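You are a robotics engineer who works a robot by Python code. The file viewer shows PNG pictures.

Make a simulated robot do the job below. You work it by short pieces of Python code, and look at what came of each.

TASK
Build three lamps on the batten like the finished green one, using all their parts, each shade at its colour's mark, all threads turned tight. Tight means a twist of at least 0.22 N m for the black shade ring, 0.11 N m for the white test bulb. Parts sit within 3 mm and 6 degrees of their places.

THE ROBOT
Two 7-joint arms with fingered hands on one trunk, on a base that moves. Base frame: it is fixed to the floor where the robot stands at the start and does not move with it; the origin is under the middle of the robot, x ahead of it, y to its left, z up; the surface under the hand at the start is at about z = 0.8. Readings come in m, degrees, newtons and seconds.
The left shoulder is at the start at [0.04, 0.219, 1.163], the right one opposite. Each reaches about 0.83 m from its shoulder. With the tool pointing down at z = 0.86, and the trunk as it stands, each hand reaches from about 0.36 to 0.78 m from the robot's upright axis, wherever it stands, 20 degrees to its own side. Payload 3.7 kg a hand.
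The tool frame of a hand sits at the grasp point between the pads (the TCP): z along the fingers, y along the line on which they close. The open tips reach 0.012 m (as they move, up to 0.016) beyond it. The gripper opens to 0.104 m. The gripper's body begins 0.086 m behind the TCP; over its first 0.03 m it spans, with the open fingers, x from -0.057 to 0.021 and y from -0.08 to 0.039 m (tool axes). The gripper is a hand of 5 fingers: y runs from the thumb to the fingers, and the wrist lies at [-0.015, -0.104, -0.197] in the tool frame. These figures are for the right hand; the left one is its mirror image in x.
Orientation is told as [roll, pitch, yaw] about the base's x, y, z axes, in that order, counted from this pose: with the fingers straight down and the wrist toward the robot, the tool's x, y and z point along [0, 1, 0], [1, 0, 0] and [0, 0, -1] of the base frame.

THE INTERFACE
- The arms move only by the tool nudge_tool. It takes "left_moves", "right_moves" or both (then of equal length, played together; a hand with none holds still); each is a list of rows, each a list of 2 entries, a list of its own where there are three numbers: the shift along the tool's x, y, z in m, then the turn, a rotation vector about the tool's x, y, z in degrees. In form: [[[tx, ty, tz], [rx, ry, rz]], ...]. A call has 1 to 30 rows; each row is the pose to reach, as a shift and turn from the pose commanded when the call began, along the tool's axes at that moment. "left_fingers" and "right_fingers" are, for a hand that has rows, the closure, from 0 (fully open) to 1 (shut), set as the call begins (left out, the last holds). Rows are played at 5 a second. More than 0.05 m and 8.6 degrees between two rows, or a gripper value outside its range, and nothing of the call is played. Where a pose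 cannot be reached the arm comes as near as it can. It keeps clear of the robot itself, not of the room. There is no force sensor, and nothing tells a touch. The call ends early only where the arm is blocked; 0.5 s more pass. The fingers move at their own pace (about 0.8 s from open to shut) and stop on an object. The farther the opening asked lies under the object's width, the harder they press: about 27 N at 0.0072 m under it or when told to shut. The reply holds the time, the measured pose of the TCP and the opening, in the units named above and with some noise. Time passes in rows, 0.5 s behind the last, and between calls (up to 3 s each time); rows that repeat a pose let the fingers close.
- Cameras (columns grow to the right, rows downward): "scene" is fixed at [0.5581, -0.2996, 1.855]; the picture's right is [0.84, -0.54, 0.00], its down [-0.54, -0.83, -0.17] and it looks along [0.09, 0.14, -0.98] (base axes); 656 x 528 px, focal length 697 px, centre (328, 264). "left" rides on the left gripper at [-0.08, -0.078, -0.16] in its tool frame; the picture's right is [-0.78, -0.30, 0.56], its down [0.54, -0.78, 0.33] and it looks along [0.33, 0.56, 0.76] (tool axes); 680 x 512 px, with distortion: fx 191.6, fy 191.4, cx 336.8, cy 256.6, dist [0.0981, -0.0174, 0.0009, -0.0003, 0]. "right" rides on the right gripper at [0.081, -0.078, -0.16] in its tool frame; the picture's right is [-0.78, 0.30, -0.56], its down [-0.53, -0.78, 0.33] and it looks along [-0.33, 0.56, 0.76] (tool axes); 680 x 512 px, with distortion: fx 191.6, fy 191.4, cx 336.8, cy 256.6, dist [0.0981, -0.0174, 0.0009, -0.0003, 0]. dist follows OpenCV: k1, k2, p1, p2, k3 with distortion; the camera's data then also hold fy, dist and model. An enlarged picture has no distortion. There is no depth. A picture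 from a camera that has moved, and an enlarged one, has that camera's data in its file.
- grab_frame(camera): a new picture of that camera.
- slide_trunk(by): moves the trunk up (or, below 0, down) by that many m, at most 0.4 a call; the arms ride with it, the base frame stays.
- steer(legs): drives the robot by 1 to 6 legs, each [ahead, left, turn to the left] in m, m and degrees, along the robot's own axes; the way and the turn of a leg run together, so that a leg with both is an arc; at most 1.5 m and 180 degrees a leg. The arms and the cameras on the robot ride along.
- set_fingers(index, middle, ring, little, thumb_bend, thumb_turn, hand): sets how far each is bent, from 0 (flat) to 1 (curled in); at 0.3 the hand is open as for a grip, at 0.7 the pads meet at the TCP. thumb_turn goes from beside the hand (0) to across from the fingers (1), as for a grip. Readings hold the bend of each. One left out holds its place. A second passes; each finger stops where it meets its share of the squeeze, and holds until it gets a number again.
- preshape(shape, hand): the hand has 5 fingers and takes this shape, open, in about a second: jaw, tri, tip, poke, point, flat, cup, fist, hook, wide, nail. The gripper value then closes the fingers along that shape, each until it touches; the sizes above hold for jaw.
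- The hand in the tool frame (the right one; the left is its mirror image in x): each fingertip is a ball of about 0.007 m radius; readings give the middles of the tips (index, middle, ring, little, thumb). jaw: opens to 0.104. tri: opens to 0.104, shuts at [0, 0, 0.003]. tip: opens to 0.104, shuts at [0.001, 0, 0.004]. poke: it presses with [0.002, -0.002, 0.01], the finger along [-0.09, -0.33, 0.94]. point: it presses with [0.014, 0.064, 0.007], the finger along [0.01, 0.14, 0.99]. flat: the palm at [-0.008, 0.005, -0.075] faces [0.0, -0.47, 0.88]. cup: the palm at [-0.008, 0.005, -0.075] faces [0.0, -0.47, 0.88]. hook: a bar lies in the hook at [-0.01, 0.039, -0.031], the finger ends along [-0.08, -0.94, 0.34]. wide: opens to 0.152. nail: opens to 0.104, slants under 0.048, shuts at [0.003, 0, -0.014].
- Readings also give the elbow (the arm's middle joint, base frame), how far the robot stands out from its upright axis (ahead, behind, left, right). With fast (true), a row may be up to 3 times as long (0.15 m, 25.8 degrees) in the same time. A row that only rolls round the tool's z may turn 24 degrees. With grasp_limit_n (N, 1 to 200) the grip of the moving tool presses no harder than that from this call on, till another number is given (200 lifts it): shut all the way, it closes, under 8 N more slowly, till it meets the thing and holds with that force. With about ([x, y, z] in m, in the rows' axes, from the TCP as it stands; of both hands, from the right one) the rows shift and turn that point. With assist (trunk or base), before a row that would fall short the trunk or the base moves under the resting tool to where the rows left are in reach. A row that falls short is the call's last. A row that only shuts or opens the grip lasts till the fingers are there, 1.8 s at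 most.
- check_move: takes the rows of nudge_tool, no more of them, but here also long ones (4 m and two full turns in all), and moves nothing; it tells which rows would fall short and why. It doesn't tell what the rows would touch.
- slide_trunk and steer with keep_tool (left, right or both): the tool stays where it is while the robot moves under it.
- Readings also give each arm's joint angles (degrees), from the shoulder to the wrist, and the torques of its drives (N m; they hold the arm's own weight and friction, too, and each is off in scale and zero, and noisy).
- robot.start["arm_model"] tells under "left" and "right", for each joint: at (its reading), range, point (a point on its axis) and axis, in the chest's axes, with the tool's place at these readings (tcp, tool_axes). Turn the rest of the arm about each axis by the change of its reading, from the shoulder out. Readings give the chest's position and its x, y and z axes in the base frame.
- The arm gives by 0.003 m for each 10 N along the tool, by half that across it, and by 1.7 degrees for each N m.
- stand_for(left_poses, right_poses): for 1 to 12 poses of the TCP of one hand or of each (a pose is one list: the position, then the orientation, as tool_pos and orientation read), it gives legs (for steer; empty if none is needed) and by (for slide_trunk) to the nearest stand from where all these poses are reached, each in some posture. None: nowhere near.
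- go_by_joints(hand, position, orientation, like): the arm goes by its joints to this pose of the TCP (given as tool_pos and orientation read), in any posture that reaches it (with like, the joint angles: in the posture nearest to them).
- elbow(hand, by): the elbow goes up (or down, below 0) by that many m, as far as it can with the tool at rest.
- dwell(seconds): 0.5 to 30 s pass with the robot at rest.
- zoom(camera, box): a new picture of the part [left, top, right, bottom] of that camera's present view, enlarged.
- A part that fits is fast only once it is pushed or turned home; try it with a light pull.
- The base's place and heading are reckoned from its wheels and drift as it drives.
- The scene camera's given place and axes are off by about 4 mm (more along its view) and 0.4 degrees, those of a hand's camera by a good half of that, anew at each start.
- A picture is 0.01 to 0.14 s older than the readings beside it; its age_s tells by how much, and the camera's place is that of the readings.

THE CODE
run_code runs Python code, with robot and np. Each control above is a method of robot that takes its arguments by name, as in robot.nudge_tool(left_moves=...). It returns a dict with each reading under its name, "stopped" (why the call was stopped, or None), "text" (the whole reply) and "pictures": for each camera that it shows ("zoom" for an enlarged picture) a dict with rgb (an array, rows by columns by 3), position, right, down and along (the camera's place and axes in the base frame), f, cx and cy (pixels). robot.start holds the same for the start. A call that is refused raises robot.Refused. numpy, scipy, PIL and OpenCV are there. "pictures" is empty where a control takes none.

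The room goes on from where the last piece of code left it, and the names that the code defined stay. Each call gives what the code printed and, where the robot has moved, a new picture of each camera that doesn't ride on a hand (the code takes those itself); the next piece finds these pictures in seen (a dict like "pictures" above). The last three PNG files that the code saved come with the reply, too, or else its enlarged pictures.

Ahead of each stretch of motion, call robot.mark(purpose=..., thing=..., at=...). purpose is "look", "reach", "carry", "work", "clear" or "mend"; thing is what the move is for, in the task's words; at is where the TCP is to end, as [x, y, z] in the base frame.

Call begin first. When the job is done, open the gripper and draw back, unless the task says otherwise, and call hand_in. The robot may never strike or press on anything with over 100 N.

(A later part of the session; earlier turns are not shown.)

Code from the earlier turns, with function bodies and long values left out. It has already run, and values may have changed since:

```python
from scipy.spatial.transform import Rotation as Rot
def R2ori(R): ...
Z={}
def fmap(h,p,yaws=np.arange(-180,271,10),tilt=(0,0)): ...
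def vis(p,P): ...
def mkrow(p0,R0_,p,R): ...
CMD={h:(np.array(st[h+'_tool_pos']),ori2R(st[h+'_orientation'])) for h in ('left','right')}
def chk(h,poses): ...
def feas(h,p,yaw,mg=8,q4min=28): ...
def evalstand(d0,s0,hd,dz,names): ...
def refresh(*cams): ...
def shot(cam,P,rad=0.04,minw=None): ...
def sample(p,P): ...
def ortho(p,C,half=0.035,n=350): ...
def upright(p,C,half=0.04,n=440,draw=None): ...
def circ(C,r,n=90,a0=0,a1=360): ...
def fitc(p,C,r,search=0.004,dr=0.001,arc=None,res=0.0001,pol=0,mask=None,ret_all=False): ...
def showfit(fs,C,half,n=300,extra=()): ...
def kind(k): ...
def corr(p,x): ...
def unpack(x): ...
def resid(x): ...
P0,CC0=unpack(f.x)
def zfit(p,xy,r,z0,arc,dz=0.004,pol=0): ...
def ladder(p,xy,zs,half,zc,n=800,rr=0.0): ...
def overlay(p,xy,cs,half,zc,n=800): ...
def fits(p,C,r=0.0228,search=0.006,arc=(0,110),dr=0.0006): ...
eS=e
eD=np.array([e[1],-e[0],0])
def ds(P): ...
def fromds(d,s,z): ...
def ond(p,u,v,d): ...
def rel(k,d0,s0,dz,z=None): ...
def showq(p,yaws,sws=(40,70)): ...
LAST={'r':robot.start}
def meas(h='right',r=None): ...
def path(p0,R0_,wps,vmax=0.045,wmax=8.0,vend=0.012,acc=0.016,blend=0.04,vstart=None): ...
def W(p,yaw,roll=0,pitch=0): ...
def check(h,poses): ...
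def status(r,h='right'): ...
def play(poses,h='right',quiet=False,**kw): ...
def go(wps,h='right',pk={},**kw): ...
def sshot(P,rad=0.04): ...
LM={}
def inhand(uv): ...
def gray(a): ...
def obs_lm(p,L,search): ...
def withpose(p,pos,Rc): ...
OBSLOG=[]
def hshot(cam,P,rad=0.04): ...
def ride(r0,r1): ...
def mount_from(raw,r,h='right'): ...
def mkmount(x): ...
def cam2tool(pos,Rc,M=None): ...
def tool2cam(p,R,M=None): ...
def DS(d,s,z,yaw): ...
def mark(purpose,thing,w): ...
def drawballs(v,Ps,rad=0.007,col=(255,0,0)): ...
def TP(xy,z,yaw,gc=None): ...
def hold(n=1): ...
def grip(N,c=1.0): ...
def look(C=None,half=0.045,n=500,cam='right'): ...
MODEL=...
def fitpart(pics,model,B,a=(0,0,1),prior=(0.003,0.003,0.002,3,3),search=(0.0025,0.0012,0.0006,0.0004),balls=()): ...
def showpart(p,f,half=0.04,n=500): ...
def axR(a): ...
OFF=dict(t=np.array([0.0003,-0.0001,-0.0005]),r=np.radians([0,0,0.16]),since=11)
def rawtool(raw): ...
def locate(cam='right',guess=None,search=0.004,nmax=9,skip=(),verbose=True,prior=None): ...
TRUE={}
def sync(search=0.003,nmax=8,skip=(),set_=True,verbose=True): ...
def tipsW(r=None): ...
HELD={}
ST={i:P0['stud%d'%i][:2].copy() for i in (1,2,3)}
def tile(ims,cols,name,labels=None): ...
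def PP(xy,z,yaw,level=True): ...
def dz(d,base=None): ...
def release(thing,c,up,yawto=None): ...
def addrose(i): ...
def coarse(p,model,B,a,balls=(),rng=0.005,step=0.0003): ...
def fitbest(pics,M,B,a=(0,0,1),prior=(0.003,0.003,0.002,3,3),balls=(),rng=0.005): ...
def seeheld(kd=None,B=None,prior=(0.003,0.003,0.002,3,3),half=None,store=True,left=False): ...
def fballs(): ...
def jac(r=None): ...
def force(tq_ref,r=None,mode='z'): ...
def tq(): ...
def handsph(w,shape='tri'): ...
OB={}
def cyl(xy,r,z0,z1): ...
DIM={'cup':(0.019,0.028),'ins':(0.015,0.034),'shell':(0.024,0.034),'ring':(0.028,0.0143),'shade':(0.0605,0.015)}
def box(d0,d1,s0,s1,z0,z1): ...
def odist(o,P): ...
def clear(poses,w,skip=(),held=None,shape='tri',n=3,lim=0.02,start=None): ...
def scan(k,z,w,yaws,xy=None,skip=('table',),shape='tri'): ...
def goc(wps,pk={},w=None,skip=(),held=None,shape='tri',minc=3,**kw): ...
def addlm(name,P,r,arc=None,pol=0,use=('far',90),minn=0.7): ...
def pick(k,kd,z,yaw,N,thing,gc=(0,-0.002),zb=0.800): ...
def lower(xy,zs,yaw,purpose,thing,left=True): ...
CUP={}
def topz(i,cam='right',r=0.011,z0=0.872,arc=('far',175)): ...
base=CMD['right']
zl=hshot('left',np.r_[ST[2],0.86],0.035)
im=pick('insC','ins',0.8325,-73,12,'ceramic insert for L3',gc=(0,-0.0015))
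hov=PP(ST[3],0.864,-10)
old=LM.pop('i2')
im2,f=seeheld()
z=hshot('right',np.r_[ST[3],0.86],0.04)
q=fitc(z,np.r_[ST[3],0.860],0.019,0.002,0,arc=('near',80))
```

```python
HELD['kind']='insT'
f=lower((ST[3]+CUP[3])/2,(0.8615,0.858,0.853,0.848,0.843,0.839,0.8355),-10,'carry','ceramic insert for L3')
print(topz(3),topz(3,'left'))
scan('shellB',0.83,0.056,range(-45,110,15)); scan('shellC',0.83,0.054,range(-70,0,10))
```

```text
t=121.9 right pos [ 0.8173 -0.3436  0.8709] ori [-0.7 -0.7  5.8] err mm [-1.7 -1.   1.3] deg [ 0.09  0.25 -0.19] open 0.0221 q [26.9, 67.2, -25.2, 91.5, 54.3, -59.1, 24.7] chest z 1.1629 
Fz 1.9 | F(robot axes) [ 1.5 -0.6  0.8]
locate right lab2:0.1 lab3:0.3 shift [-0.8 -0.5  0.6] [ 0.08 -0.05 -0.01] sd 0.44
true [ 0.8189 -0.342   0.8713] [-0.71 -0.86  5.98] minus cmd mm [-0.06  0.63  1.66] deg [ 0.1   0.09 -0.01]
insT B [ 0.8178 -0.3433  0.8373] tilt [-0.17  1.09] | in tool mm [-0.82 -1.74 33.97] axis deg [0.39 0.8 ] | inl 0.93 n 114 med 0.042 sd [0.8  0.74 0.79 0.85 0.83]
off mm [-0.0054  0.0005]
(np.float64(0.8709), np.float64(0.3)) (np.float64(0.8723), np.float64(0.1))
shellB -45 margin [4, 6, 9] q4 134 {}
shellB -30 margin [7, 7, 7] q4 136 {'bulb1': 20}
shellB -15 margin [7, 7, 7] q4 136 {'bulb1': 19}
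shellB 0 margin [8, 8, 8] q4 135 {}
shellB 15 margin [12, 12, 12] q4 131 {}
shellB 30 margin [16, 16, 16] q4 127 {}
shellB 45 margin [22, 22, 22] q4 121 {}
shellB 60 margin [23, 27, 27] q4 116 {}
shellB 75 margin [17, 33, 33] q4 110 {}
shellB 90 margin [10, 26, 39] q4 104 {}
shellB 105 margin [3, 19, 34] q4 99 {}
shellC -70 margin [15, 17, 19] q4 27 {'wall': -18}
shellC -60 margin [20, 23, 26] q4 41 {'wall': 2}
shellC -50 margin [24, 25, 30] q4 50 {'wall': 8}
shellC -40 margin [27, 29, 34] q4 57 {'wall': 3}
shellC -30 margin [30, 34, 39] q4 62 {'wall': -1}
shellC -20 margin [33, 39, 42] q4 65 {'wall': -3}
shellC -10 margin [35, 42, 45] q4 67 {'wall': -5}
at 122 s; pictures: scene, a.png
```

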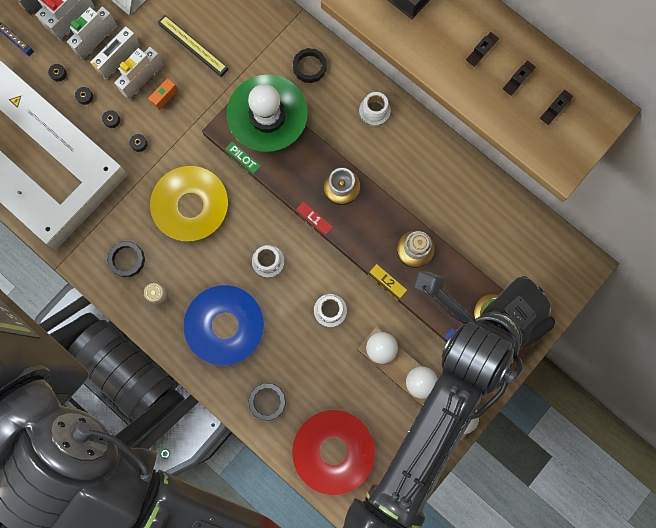

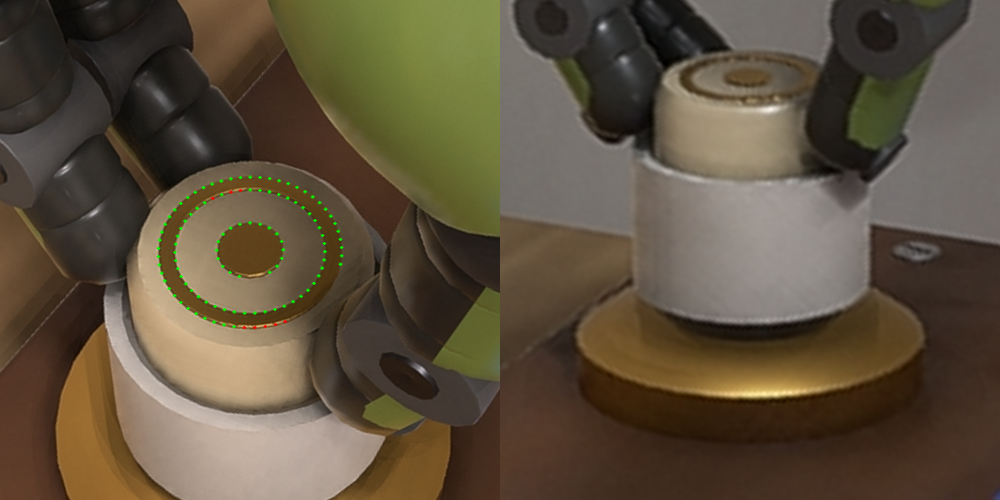

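```python
release('ceramic insert in L3',0.55,0.03); OB['L3'].append(cyl(ST[3],0.015,0.83,0.871))
hov=TP(P0['shellB'],0.853,25,gc=(0,-0.002))
mark('reach','threaded shell for L3',hov)
goc([DS(0.62,-0.47,0.92,8),TP(P0['shellB'],0.90,23),hov],pk=dict(vend=0.006,acc=0.014,blend=0.03),w=0.058,fingers=0.44)
sync()
z,v=look(np.r_[P0['shellB'][:2],0.82],0.04)
for r_,z_,arc in ((0.0134,0.833,('far',90)),(0.0134,0.833,('near',80)),(0.018,0.834,('far',80)),(0.024,0.805,('near',100)),(0.024,0.800,('near',60))):
    q=fitc(z,np.r_[P0['shellB'][:2],z_],r_,0.0008,0.0008,arc=arc); print(r_,z_,round(q['r'],5),zfit(z,P0['shellB'],q['r'],z_,arc,0.001)[:2],q['n'])
tile([overlay(z,P0['shellB'],[(0.0134,0.833),(0.024,0.805),(0.024,0.8)],0.035,0.817,800),overlay(hshot('left',np.r_[P0['shellB'][:2],0.817]),P0['shellB'],[(0.0134,0.833),(0.024,0.805),(0.024,0.8)],0.035,0.817,800)],2,'a.png')
```

```text
rows 10 clear {'shellB': 10}
t=127.1 right pos [ 0.6185 -0.2045  0.8536] ori [-0.2  0.  40.5] err mm [-2.3  1.4  0.6] deg [-0.15 -0.13 -0.49] open 0.058 q [4.9, 85.2, -28.7, 131.4, 51.5, -42.0, 30.8] chest z 1.1637 
locate right shellB:0.2 shellA:0.3 bulb1:0.5 lab1:0.3 yellow:1.0 labP:1.5 shellC:0.5 shift [ 0.5 -0.9 -0.4] [ 0.07 -0.08  0.07] sd 0.17
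true [ 0.6197 -0.2036  0.8523] [ 0.01 -0.09 40.75] minus cmd mm [-1.06  2.27 -0.72] deg [ 0.07 -0.06 -0.24]
0.0134 0.833 0.01338 (np.float64(0.8332), np.float64(0.0)) 46
0.0134 0.833 0.01347 (np.float64(0.8332), np.float64(0.0)) 48
0.018 0.834 0.0187 (np.float64(0.8333), np.float64(0.0)) 45
0.024 0.805 0.02506 (np.float64(0.8061), np.float64(0.0)) 41
0.024 0.8 0.02567 (np.float64(0.8013), np.float64(0.0)) 48
at 127 s; pictures: scene, a.png
```

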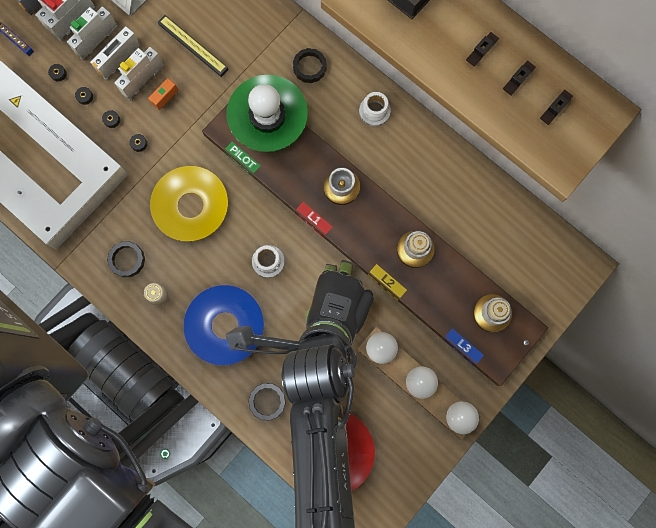

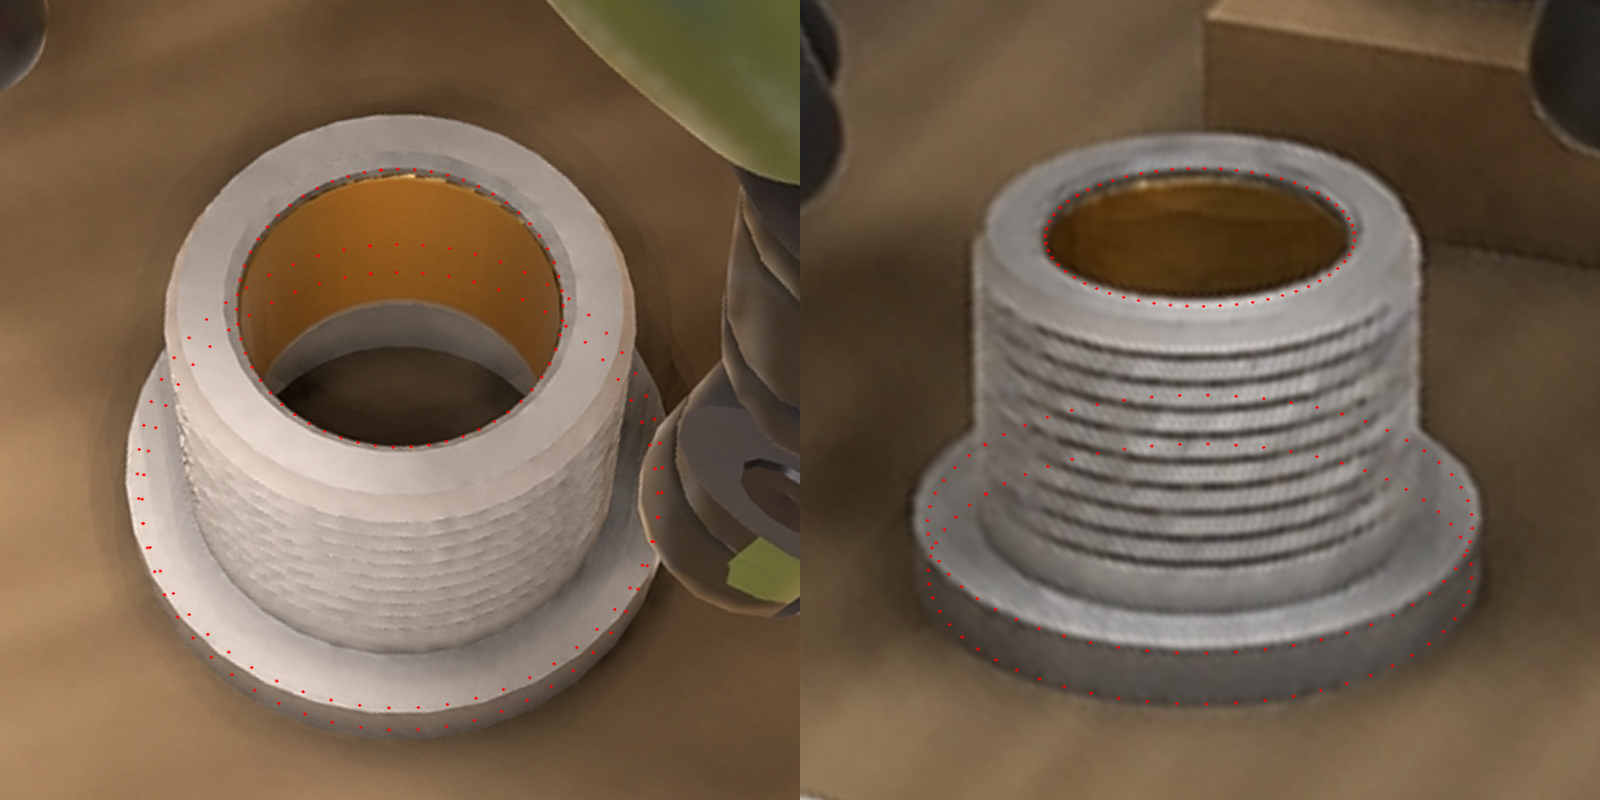

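```python
MODEL['shell']=[(0.01343,0.0332,None,180,1),(0.025,0.006,'near',100,0),(0.0183,0.034,'far',60,0),(0.0183,0.034,'near',70,0)]
DIM['shell']=(0.025,0.034)
f=fitbest(z,MODEL['shell'],np.r_[P0['shellB'][:2],0.8],balls=fballs()); print(f['B']-np.r_[P0['shellB'][:2],0.8],f['tilt'],f['inl'],f['med'],f['sd']); im0=showpart(z,f)
refresh('scene'); INS={}
for i in (2,3):
    q=fitc(sshot(np.r_[ST[i],0.871]),np.r_[ST[i],0.871],0.011,0.0012,0); INS[i]=q['c'][:2]; print(i,(INS[i]-ST[i])*1000,q['n'])
im=pick('shellB','shell',0.818,25,20,'threaded shell for L3')
hov=PP(ST[3],0.875,10)
mark('carry','threaded shell for L3',hov)
goc([dz(0.09),PP(ST[3]-0.02*eD[:2]+0.03*eS[:2],0.897,12),PP(ST[3],0.892,10),hov],pk=dict(vstart=0.012,vend=0.005,acc=0.012,blend=0.025),w=0.039,held=DIM['shell'],skip=('table',))
sync(); im2,f=seeheld(); print('off stud mm',(f['B'][:2]-ST[3])*1000)
tile([im0,im,im2],3,'a.png')
```

```text
[ 0.0003 -0.     -0.0005] [ 0.0523 -0.0479] 1.0 0.039562804479916204 [0.0002 0.0001 0.0003 0.1868 0.1841]
2 [0.0802 0.3995] 61
3 [0.4249 0.1669] 60
t=130.2 right pos [ 0.6202 -0.2065  0.8181] ori [ 0.4  0.  40.9] err mm [-0.6 -0.6  0.1] deg [ 0.3   0.26 -0.09] open 0.0302 q [2.9, 81.2, -31.0, 127.3, 48.2, -39.5, 28.3] chest z 1.1637 
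[[0.0074, 0.0236, 0.0032], [-0.0092, 0.0208, 0.0029], [-0.0251, -0.0073, -0.0594], [-0.0358, -0.0065, -0.0667], [0.001, -0.0241, 0.0029]] [0.58, 0.6, 0.98, 0.99, 0.58, 1.0]
locate right shellA:0.2 lab1:0.5 labP:0.2 shift [-0.6 -0.9  1.3] [-0.02 -0.04  0.02] sd 0.41
true [ 0.6214 -0.2063  0.8187] [ 0.34  0.02 41.26] minus cmd mm [ 0.63 -0.46  0.72] deg [0.24 0.24 0.27]
shell B [ 0.6201 -0.2065  0.8002] tilt [0.03 1.  ] | in tool mm [ 0.67 -1.11 18.56] axis deg [1.07 0.66] | inl 0.99 n 175 med 0.052 sd [0.19 0.09 0.24 0.2  0.18]
rows 12 clear {'L3': 4}
t=133.7 right pos [ 0.8201 -0.3446  0.8937] ori [ 1.  -0.7 26.1] err mm [ 1.  -0.9  0.1] deg [-0.05 -0.07  0.12] open 0.0289 q [30.7, 66.8, -22.3, 82.7, 75.8, -60.2, -9.7] chest z 1.1637 
locate right lab3:0.3 lab2:0.2 shellC:0.0 shift [ 1.1 -1.9 -0.2] [ 0.1   0.02 -0.05] sd 0.4
true [ 0.8224 -0.3435  0.8928] [ 1.01 -0.7  26.45] minus cmd mm [ 3.36  0.26 -0.72] deg [-0.04 -0.07  0.47]
shell B [ 0.8213 -0.3437  0.8743] tilt [ 0.68 -0.85] | in tool mm [ 0.01 -1.34 18.53] axis deg [-0.05  0.94] | inl 0.98 n 177 med 0.055 sd [0.2  0.09 0.24 0.21 0.19]
off stud mm [ 3.4773 -0.4609]
at 134 s; pictures: scene, a.png
```

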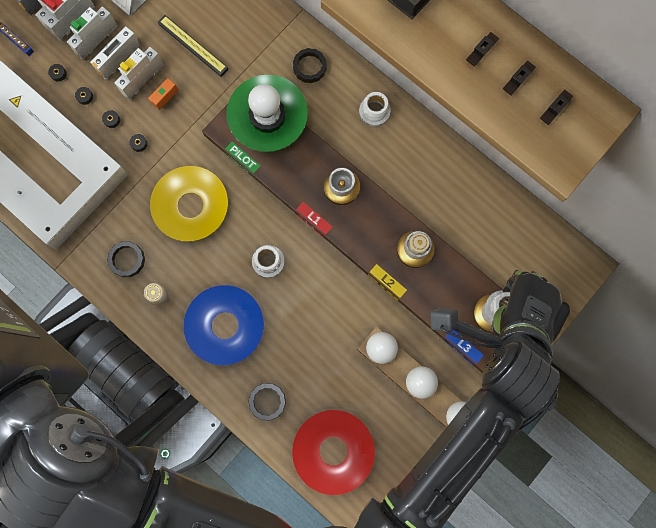

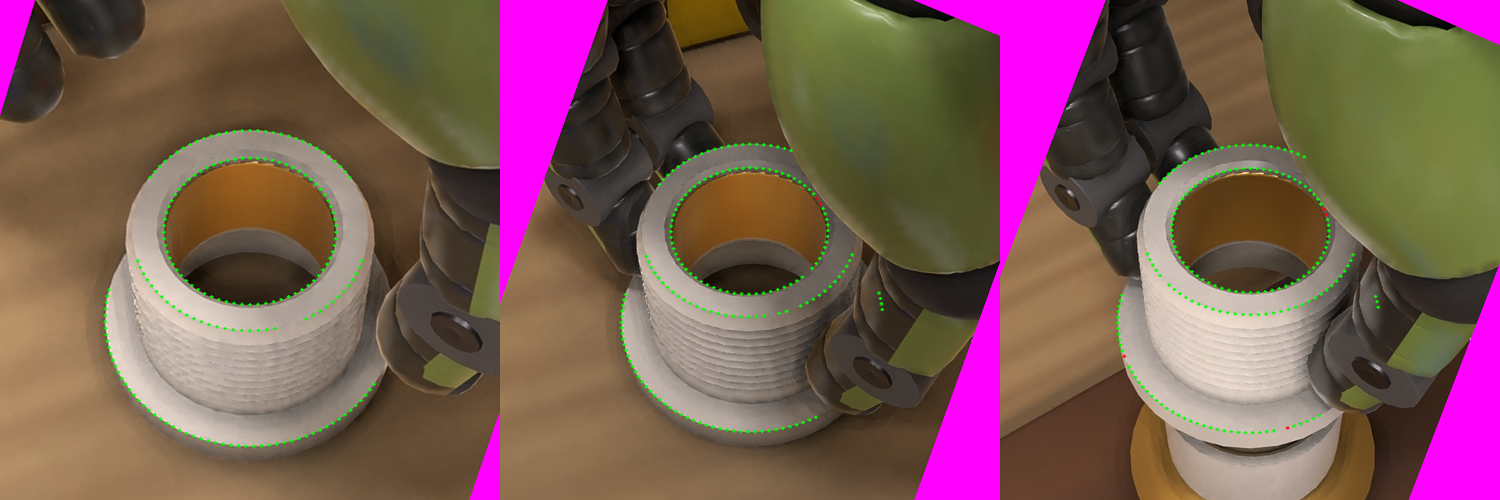

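```python
def centre(xy,z,yaw,thing):
    w=PP(xy,z,yaw); mark('carry',thing,w); play([w],quiet=True); sync(); im,f=seeheld(); print('off mm',(f['B'][:2]-xy)*1000); return im,f
im,f=centre(INS[3],0.873,10,'threaded shell for L3'); tqf=tq()
assert np.linalg.norm(f['B'][:2]-INS[3])<0.0016
f=lower(INS[3],(0.871,0.868,0.865,0.862,0.8595),10,'carry','threaded shell for L3')
```

```text
locate right lab3:0.2 lab2:0.1 shellC:0.1 shift [-0.6 -1.6  0.1] [ 0.05 -0.05 -0.04] sd 0.4
true [ 0.8177 -0.3419  0.8924] [ 0.54 -1.04 25.93] minus cmd mm [-1.5   0.61  0.83] deg [ 0.58  0.17 -0.05]
shell B [ 0.8167 -0.3422  0.8738] tilt [ 0.11 -0.59] | in tool mm [-0.02 -1.29 18.57] axis deg [-0.04  0.88] | inl 0.95 n 170 med 0.051 sd [0.22 0.1  0.25 0.22 0.2 ]
off mm [-1.502   0.8001]
Traceback (most recent call last):
  File "code78", line 5, in <module>
    assert np.linalg.norm(f['B'][:2]-INS[3])<0.0016
           ^^^^^^^^^^^^^^^^^^^^^^^^^^^^^^^^^^^^^^^^
AssertionError
at 134 s; pictures: scene, 796_zoom.png, 797_zoom.png, 798_zoom.png
```

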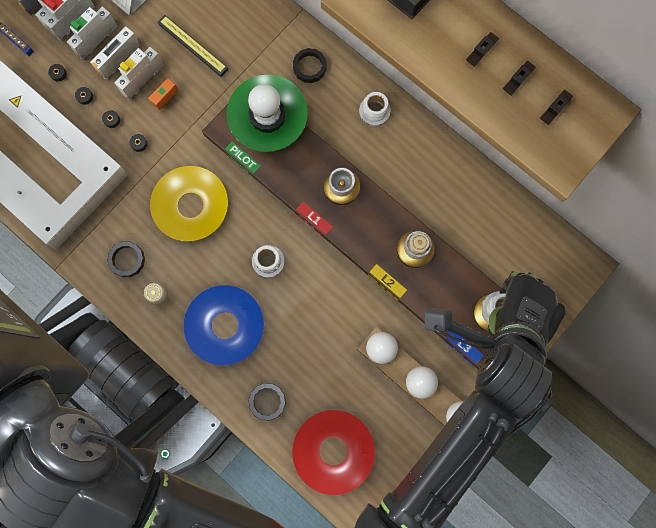

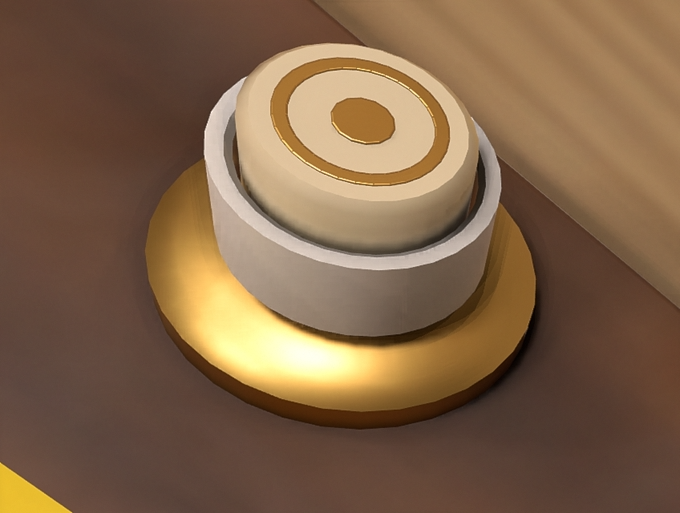

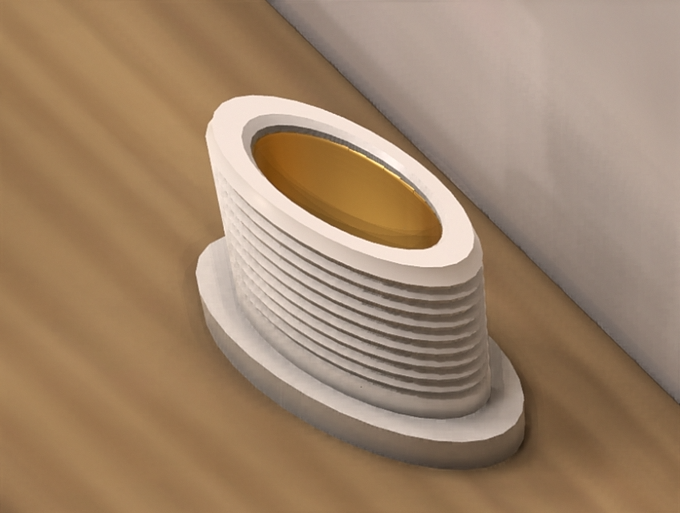

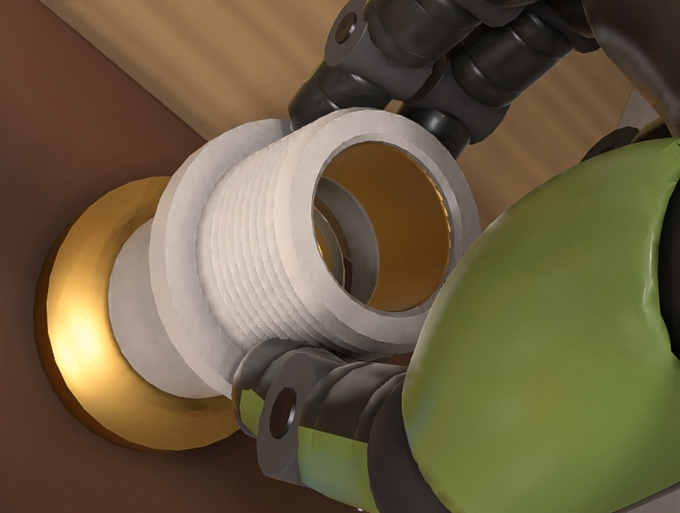

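```python
def sync(search=0.003,nmax=8,skip=(),set_=True,verbose=True,gain=0.65):
    pos,Rc=locate('right',guess=lambda raw:withpose(raw,*tool2cam(*rawtool(raw))),search=search,nmax=nmax,skip=skip,verbose=verbose,prior=(0.0011,np.radians(0.12)))
    p,R=cam2tool(pos,Rc); c=CMD['right']; OBSLOG[-1]['meas']=meas(); TRUE['p']=(p,R); rv=Rot.from_matrix(R@c[1].T).as_rotvec()
    print('true',p,np.round(R2ori(R),2),'minus cmd mm',np.round((p-c[0])*1000,2),'deg',np.round(np.degrees(rv),2))
    if set_: CMD['right']=(c[0]+gain*(p-c[0]),Rot.from_rotvec(rv*0.4).as_matrix()@c[1])
    return p,R
# refresh the mean offset between the camera's reported place and the landmarks
D_=[]
for o in OBSLOG:
    if o['cam']=='right' and len(o['O'])>=4 and o['t']>11:
        a=cam2tool(o['pos'],o['Rc']); b=rawtool(o['raw']); D_.append(np.r_[(a[0]-b[0])*1000,Rot.from_matrix(a[1]@b[1].T).as_rotvec(degrees=True)])
D_=np.array(D_); print(len(D_),D_.mean(0),D_.std(0))
OFF['t']=OFF['t']+D_.mean(0)[:3]/1000; OFF['r']=OFF['r']+np.radians(D_.mean(0)[3:])
c=OBSLOG[-1]['cmd']; p,R=TRUE['p']; CMD['right']=(c[0]+0.65*(p-c[0]),Rot.from_rotvec(0.5*Rot.from_matrix(R@c[1].T).as_rotvec()).as_matrix()@c[1])
tqf=tq()
f=lower(INS[3],(0.872,0.870,0.8675,0.865,0.862,0.8595),10,'carry','threaded shell for L3')
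```

```text
26 [0.5326 0.6766 0.0948 0.0005 0.0299 0.0501] [0.8875 0.954  0.5209 0.0455 0.0633 0.0462]
t=135.7 right pos [ 0.8169 -0.3442  0.8799] ori [-0.1 -0.9 25.6] err mm [-2.2 -1.6  1.8] deg [-0.05 -0.05 -0.39] open 0.0289 q [28.1, 67.3, -22.4, 84.3, 74.0, -57.6, -7.8] chest z 1.1637 
Fz 2.1 | F(robot axes) [-1.8  0.2  3.3]
locate right lab3:0.1 lab2:0.1 shift [ 0.3 -1.9 -0. ] [0.03 0.02 0.06] sd 0.49
true [ 0.8187 -0.3425  0.8804] [-0.1  -0.78 25.96] minus cmd mm [-0.42  0.1   2.27] deg [-0.1   0.06 -0.02]
shell B [ 0.8176 -0.3427  0.8619] tilt [0.03 0.15] | in tool mm [ 0.25 -1.32 18.4 ] axis deg [0.02 0.87] | inl 0.95 n 172 med 0.051 sd [0.22 0.1  0.25 0.22 0.19]
off mm [-0.5955  0.2997]
at 136 s; pictures: scene, a.png
```

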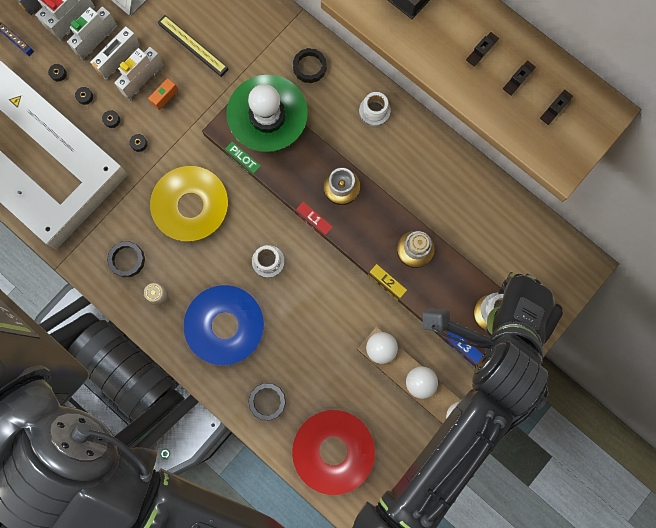

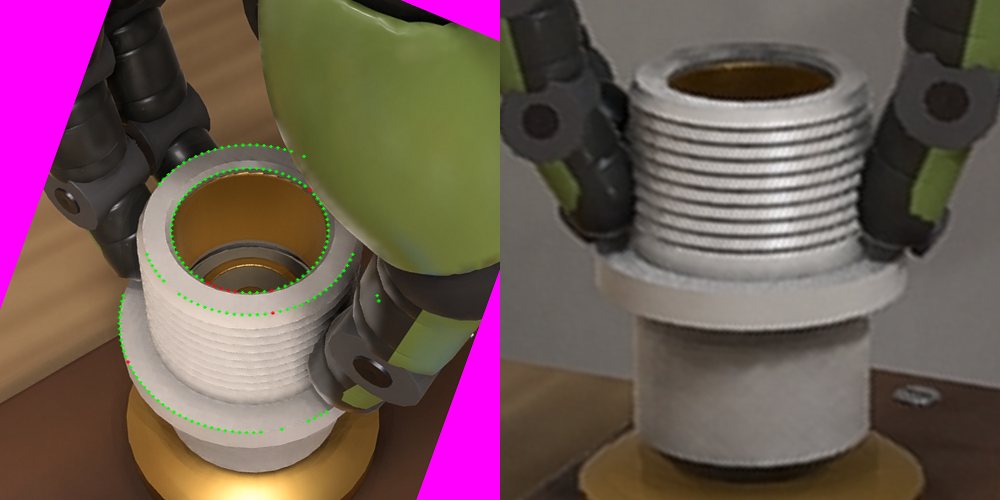

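```python
base=CMD['right']
mark('work','threaded shell on L3',dz(-0.010))
play([dz(-0.004),dz(-0.007),dz(-0.010)]); print(force(tqf)); sync(set_=False); im,f=seeheld(store=False); print(topz(3,'right',0.01343,0.893))
tile([im,look(np.r_[ST[3],0.865],0.04,500,'left')[1]['rgb']],2,'a.png')
```

```text
t=136.7 right pos [ 0.8175 -0.3442  0.8774] ori [-0.3 -1.5 25.6] err mm [-1.6 -1.6  9.3] deg [ 0.03 -0.67 -0.39] open 0.0292 q [27.5, 67.0, -22.4, 83.9, 73.8, -56.5, -8.2] chest z 1.1622 
Fz 11.4 | F(robot axes) [-0.  -1.7 11.4]
locate right lab3:0.1 lab2:0.1 shift [ 0.3 -0.5 -0.9] [ 0.02 -0.01 -0.01] sd 0.44
true [ 0.8192 -0.3429  0.8771] [-0.19 -1.42 25.84] minus cmd mm [ 0.05 -0.34  9.04] deg [ 0.1  -0.55 -0.14]
shell B [ 0.8183 -0.3433  0.8595] tilt [-0.32 -0.07] | in tool mm [ 0.07 -1.34 17.58] axis deg [-0.11  1.09] | inl 0.96 n 169 med 0.054 sd [0.22 0.1  0.25 0.22 0.19]
(np.float64(0.8932), np.float64(0.0))
at 137 s; pictures: scene, a.png
```

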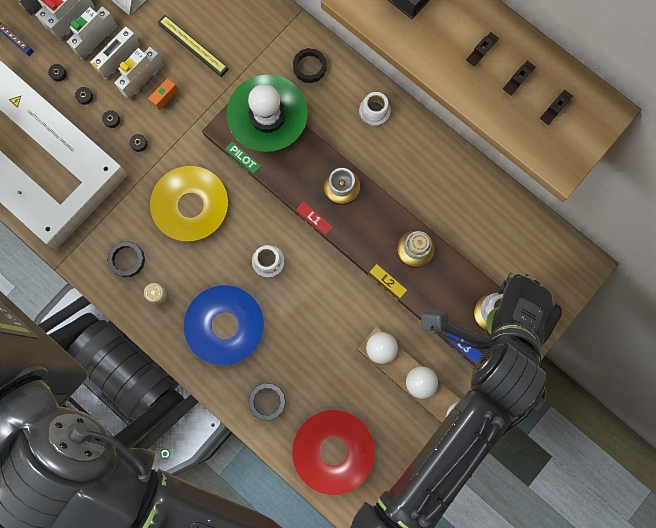

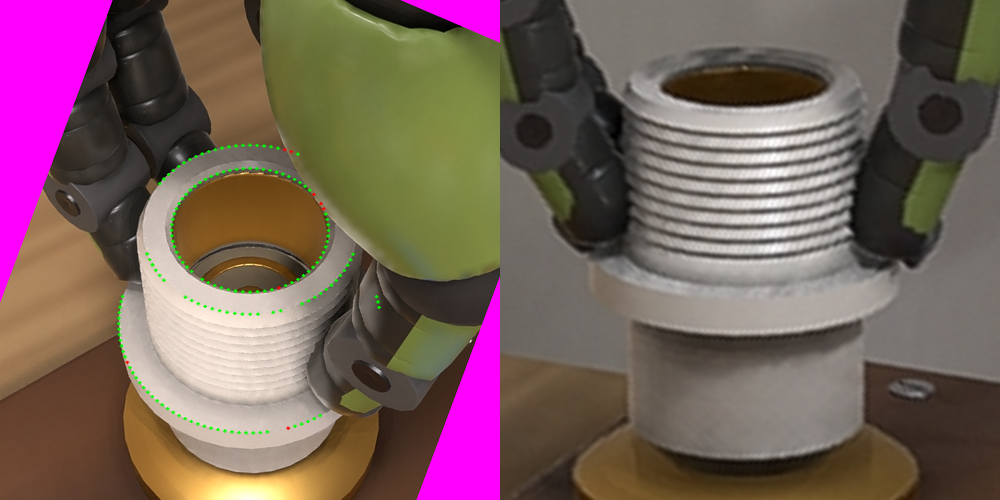

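```python
play([dz(-0.003,base),dz(0.002,base),dz(0.0045,base)]); print(force(tqf)); sync(set_=False); im,f=seeheld(store=False); print(topz(3,'right',0.01343,0.893))
tile([im,look(np.r_[ST[3],0.865],0.04,500,'left')[1]['rgb']],2,'a.png')
```

```text
t=137.6 right pos [ 0.816  -0.3444  0.8785] ori [-0.1 -0.5 25.7] err mm [-3.1 -1.8 -4.1] deg [-0.22  0.31 -0.29] open 0.0285 q [27.9, 67.4, -22.4, 84.6, 73.9, -57.7, -7.6] chest z 1.1628 
Fz -2.1 | F(robot axes) [ 3.  -1.9 -4.2]
locate right lab3:0.3 lab2:0.1 shift [ 0.4 -1.6  0.4] [ 0.12  0.   -0.06] sd 0.56
true [ 0.8189 -0.343   0.8787] [ 0.08 -0.71 25.92] minus cmd mm [-0.26 -0.44 -3.93] deg [ 0.03  0.21 -0.06]
shell B [ 0.8182 -0.3433  0.8597] tilt [-0.28 -0.  ] | in tool mm [-0.04 -1.   18.92] axis deg [0.2  0.45] | inl 0.96 n 171 med 0.054 sd [0.21 0.09 0.25 0.21 0.19]
(np.float64(0.8932), np.float64(0.1))
at 138 s; pictures: scene, a.png
```

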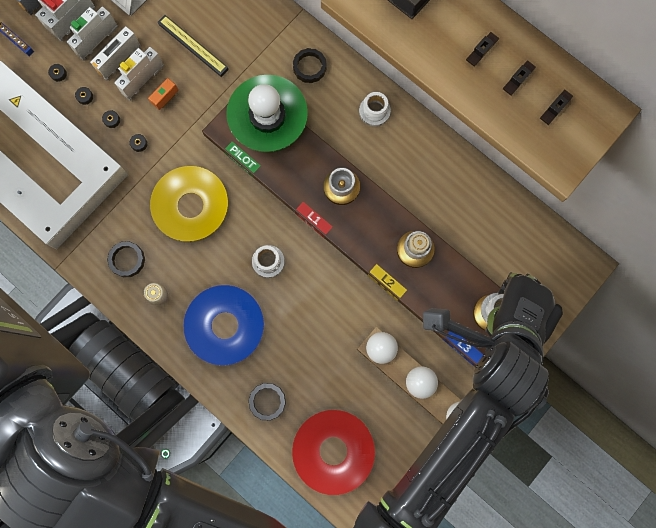

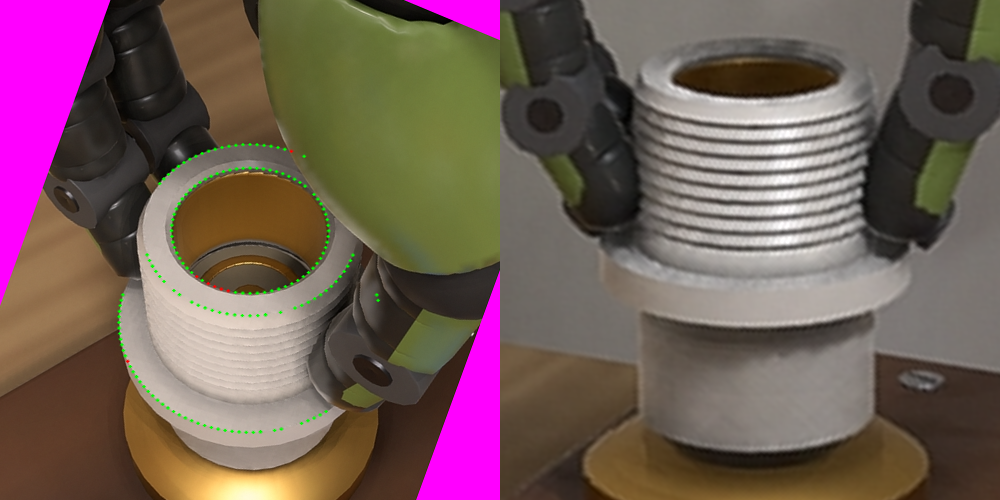

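```python
def release(thing,c,up,frm=None):
    b=frm or CMD['right']; w=dz(up,b); mark('clear',thing,w)
    return play([b,b][:(2 if frm else 1)]+path(*b,[w],vstart=0.008,vend=0.016),fingers=c,quiet=True)
release('threaded shell on L3',0.46,0.04,frm=dz(0.0005,base))
OB['L3']+= [cyl(ST[3],0.025,0.86,0.866),cyl(ST[3],0.0195,0.86,0.894)]
def lean(w,deg):
    """top of the hand leans away from the wall"""
    Q=Rot.from_rotvec(-eS*np.radians(deg)).as_matrix(); return (w[0],Q@w[1])
for yw in (-46,-50,-54,-58):
    for ln in (0,3,5):
        w=lean(TP(P0['shellC'],0.819,yw,gc=(0,-0.0015)),ln); print(yw,ln,clear([w],0.052,skip=('table','shellC'),lim=0.035))
```

```text
-46 0 {'wall': 5}
-46 3 {'wall': 7, 'pilot': 29}
-46 5 {'wall': 8, 'pilot': 24}
-50 0 {'wall': 7}
-50 3 {'wall': 9, 'pilot': 29}
-50 5 {'wall': 11, 'pilot': 24}
-54 0 {'wall': 10}
-54 3 {'wall': 12, 'pilot': 31}
-54 5 {'wall': 13, 'pilot': 25}
-58 0 {'wall': 6}
-58 3 {'wall': 14, 'pilot': 32}
-58 5 {'wall': 16, 'pilot': 27}
at 139 s; pictures: scene
```

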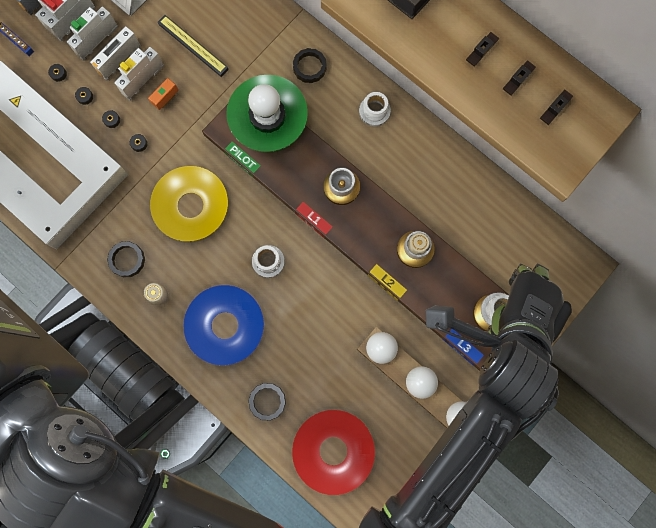

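```python
gC=lean(TP(P0['shellC'],0.8185,-54,gc=(0,-0.0015)),2); hov=dz(0.034,gC)
mark('reach','threaded shell for L2',hov)
goc([DS(0.70,-0.40,0.915,-20),lean(DS(0.775,-0.28,0.872,-47),2),dz(0.047,gC),hov],pk=dict(vend=0.005,acc=0.012,blend=0.025),w=0.054,fingers=0.48)
sync()
C=CMD['right'][0]+[0,0,0.08]
tile([look(np.r_[P0['shellC'][:2],0.83],0.05,500)[1]['rgb'],look(C,0.16,700,'left')[1]['rgb']],2,'a.png')
```

```text
rows 13 clear {'shellC': 9, 'wall': 11, 'L3': 16}
t=142.7 right pos [0.854  0.0204 0.8525] ori [  1.5  -1.2 -38.2] err mm [-0.4 -1.5  0. ] deg [-0.11  0.05 -0.17] open 0.054 q [60.6, 3.2, -49.1, 53.4, 4.9, -95.1, 85.3] chest z 1.1612 
locate right shellC:0.1 shift [ 0.5 -0.4  0.1] [ 0.02  0.02 -0.  ] sd 1.08
true [0.8551 0.0201 0.8508] [  1.65  -1.21 -37.97] minus cmd mm [ 0.72 -1.79 -1.72] deg [ 0.   -0.04  0.06]
at 143 s; pictures: scene, a.png
```

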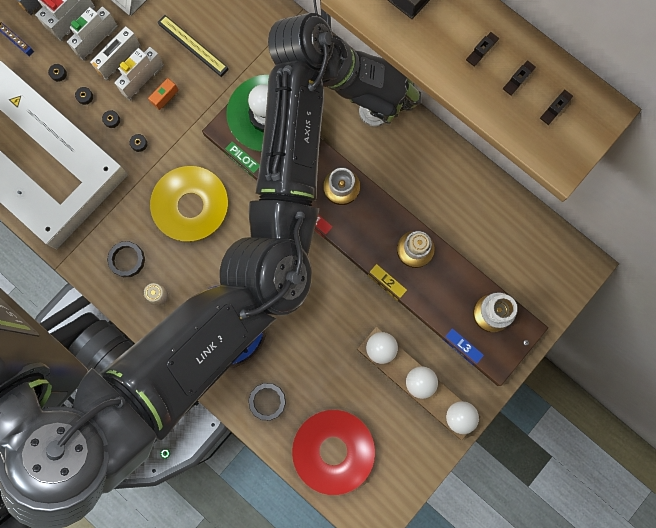

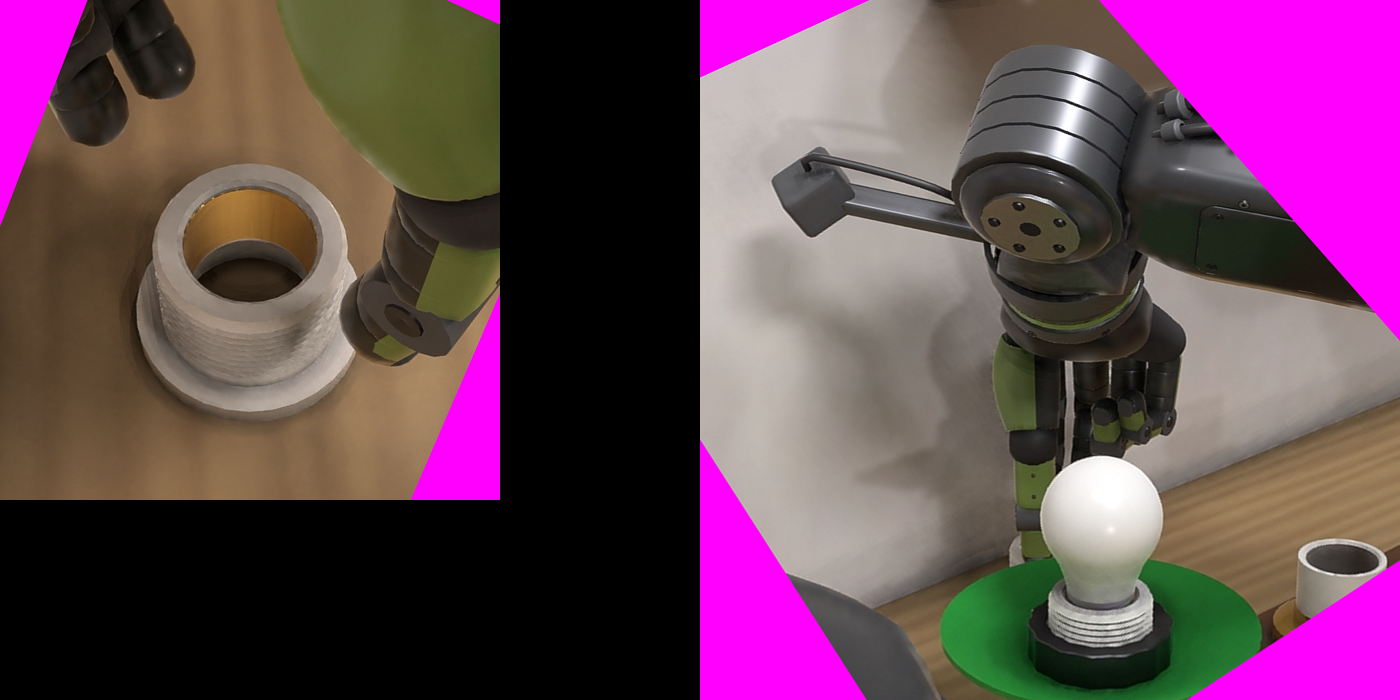

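```python
def armclear(drop=0):
    p,R=CMD['right']; Wp=p+R@Z['right']['wt']-[0,0,drop]; E=np.array(LAST['r']['right_elbow'])-[0,0,drop*0.8]
    P=np.array([Wp*(1-t)+E*t for t in np.linspace(0,1,20)]); return E,{k:round((min(odist(o,P).min() for o in os_)-0.045)*1000) for k,os_ in OB.items() if min(odist(o,P).min() for o in os_)<0.1}
print(armclear(0.034))
refresh('scene'); z=sshot(np.r_[ST[3],0.893]); q=fitc(z,np.r_[ST[3],0.8932],0.01343,0.002,0,pol=1); print('L3 shell',(q['c'][:2]-ST[3])*1000,q['n'],q['rms'])
mark('reach','threaded shell for L2',gC)
goc([gC],pk=dict(vend=0.004,acc=0.008),quiet=True)
grip(20); LM.pop('shellC'); OB.pop('shellC'); sync(set_=False)
im,f=seeheld('shell',np.r_[P0['shellC'][:2],0.8]); assert f['inl']>0.85 and abs(f['tilt']).max()<3
hov=PP(ST[2],0.875,-10)
mark('carry','threaded shell for L2',hov)
goc([dz(0.05),PP(fromds(0.775,-0.32,0),0.868,-40),PP(fromds(0.72,-0.385,0),0.893,-18),PP(ST[2],0.890,-10),hov],pk=dict(vstart=0.01,vend=0.005,acc=0.012,blend=0.025),w=0.039,held=DIM['shell'],skip=('table',))
sync(); im2,f=seeheld(); print('off insert mm',(f['B'][:2]-INS[2])*1000)
tile([im,im2],3,'a.png')
```

```text
(array([ 0.5652, -0.1489,  0.9917]), {'pilot': 33})
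L3 shell [0.1245 0.1025] 71 3.71933112730011e-05
t=145.5 right pos [0.8522 0.0212 0.8197] ori [  1.4  -1.1 -38.3] err mm [-2.2 -0.7  1.2] deg [-0.12  0.19 -0.27] open 0.0287 q [58.5, 2.3, -49.6, 50.1, 3.6, -91.0, 86.8] chest z 1.1612 
[[0.0087, 0.022, 0.0037], [-0.0097, 0.0206, 0.0038], [-0.0246, -0.0067, -0.0605], [-0.0362, -0.008, -0.0659], [0.0002, -0.0237, 0.0033]] [0.59, 0.59, 0.98, 0.99, 0.58, 1.0]
locate right  shift [0. 0. 0.] [0. 0. 0.] sd 1.1
true [0.8544 0.021  0.8199] [  1.57  -1.24 -38.02] minus cmd mm [-0.02 -0.94  1.41] deg [-0.07 -0.02  0.01]
shell B [0.854  0.0222 0.8003] tilt [0.13 0.46] | in tool mm [ 0.14 -1.47 19.59] axis deg [2.01 1.05] | inl 0.98 n 170 med 0.060 sd [0.12 0.18 0.25 0.21 0.19]
rows 12 clear {'L2': 4, 'wall': 13}
t=148.9 right pos [ 0.7763 -0.201   0.8976] ori [ 1.9 -0.9  5.4] err mm [-1.9  0.7  3. ] deg [-0.13  0.14 -0.57] open 0.0284 q [34.8, 56.5, -31.6, 109.1, 41.1, -77.0, 45.0] chest z 1.1615 
locate right lab1:0.2 lab2:0.3 lab3:0.1 shift [ 0.2 -1.  -1.1] [-0.01 -0.01  0.08] sd 0.43
true [ 0.7775 -0.2004  0.8963] [ 1.96 -0.86  5.65] minus cmd mm [-0.7   1.23  1.67] deg [-0.07  0.19 -0.31]
shell B [ 0.7761 -0.1999  0.8766] tilt [0.08 0.39] | in tool mm [ 0.03 -1.6  19.7 ] axis deg [2.34 0.98] | inl 0.97 n 177 med 0.055 sd [0.18 0.11 0.24 0.21 0.18]
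off insert mm [-0.9581  0.6941]
at 149 s; pictures: scene, a.png
```

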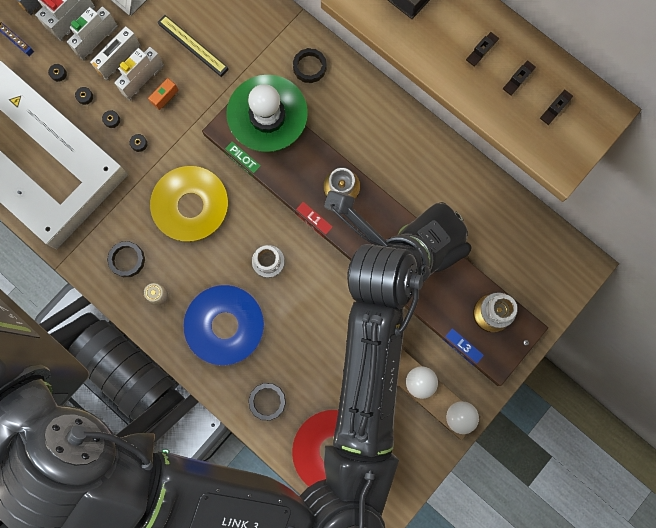

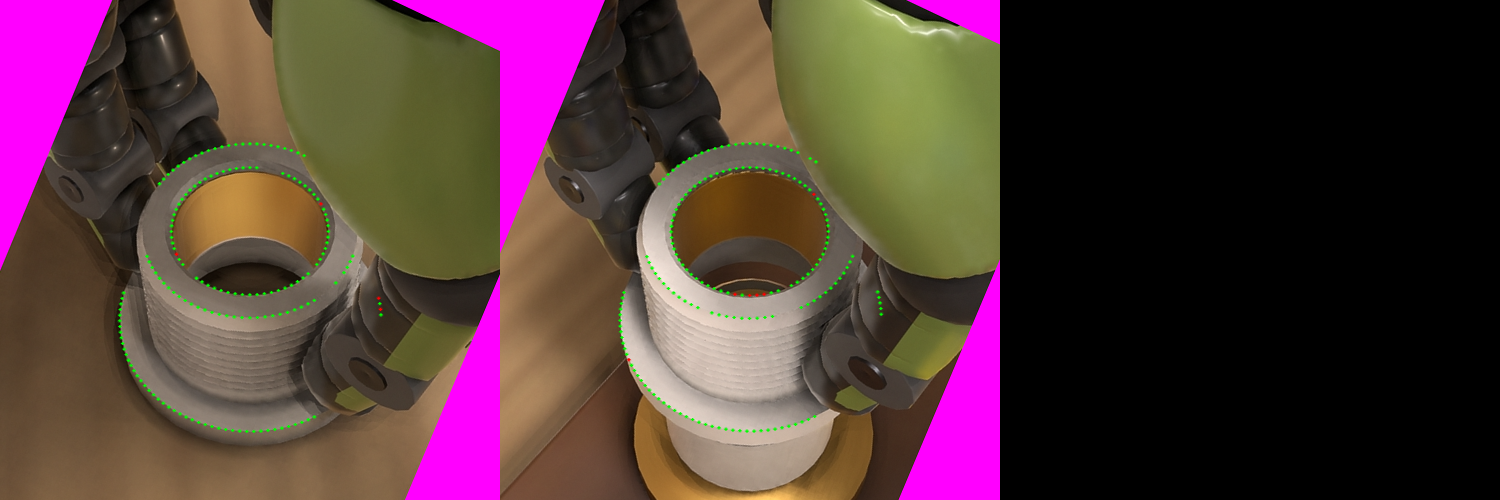

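```python
LM['s3']=dict(t='c',P=q['c'],r=0.01343,pol=1,arc=None); SH={3:q['c'][:2]}
tqf=tq()
f=lower(INS[2],(0.873,0.870,0.8675,0.865,0.862,0.8595),-10,'carry','threaded shell for L2')
if f['B'][2]<0.864 and abs(f['tilt']).max()<3:
    base=CMD['right']; mark('work','threaded shell on L2',dz(-0.010))
    play([dz(-0.004),dz(-0.007),dz(-0.010)]); print(force(tqf)); sync(set_=False); print(topz(2,'right',0.01343,0.893))
```

```text
t=150.4 right pos [ 0.778  -0.2032  0.8806] ori [ 1.9 -1.   5.4] err mm [-0.4 -1.9  1.4] deg [-0.44 -0.07 -0.57] open 0.0284 q [33.0, 56.2, -31.9, 108.0, 39.7, -74.6, 45.1] chest z 1.1615 
Fz 2.6 | F(robot axes) [ 0.7 -0.4  2.1]
locate right lab1:0.0 lab2:0.0 lab3:0.1 shift [ 1.1 -0.   0.6] [ 0.02  0.06 -0.04] sd 0.39
true [ 0.7787 -0.2021  0.881 ] [ 2.01 -1.04  5.62] minus cmd mm [ 0.25 -0.87  1.84] deg [-0.32 -0.09 -0.36]
shell B [ 0.7773 -0.2016  0.8617] tilt [-0.04  0.42] | in tool mm [-0.01 -1.65 19.36] axis deg [2.43 1.03] | inl 0.99 n 180 med 0.032 sd [0.18 0.11 0.24 0.21 0.18]
off mm [ 0.2406 -1.0249]
t=151.3 right pos [ 0.7775 -0.2017  0.8791] ori [ 1.9 -1.5  5.3] err mm [-0.9 -0.4  9.9] deg [-0.39 -0.56 -0.68] open 0.0294 q [32.2, 56.2, -31.8, 107.8, 39.0, -73.5, 45.3] chest z 1.1629 
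Fz 12.5 | F(robot axes) [ 3.  -0.5 10.5]
locate right lab1:0.1 lab2:0.3 lab3:0.2 shift [ 0.3 -0.  -0.3] [ 0.   -0.04  0.02] sd 0.38
true [ 0.7789 -0.202   0.8779] [ 2.09 -1.52  5.58] minus cmd mm [ 0.49 -0.71  8.67] deg [-0.19 -0.56 -0.39]
(np.float64(0.8933), np.float64(0.1))
at 151 s; pictures: scene, a.png
```

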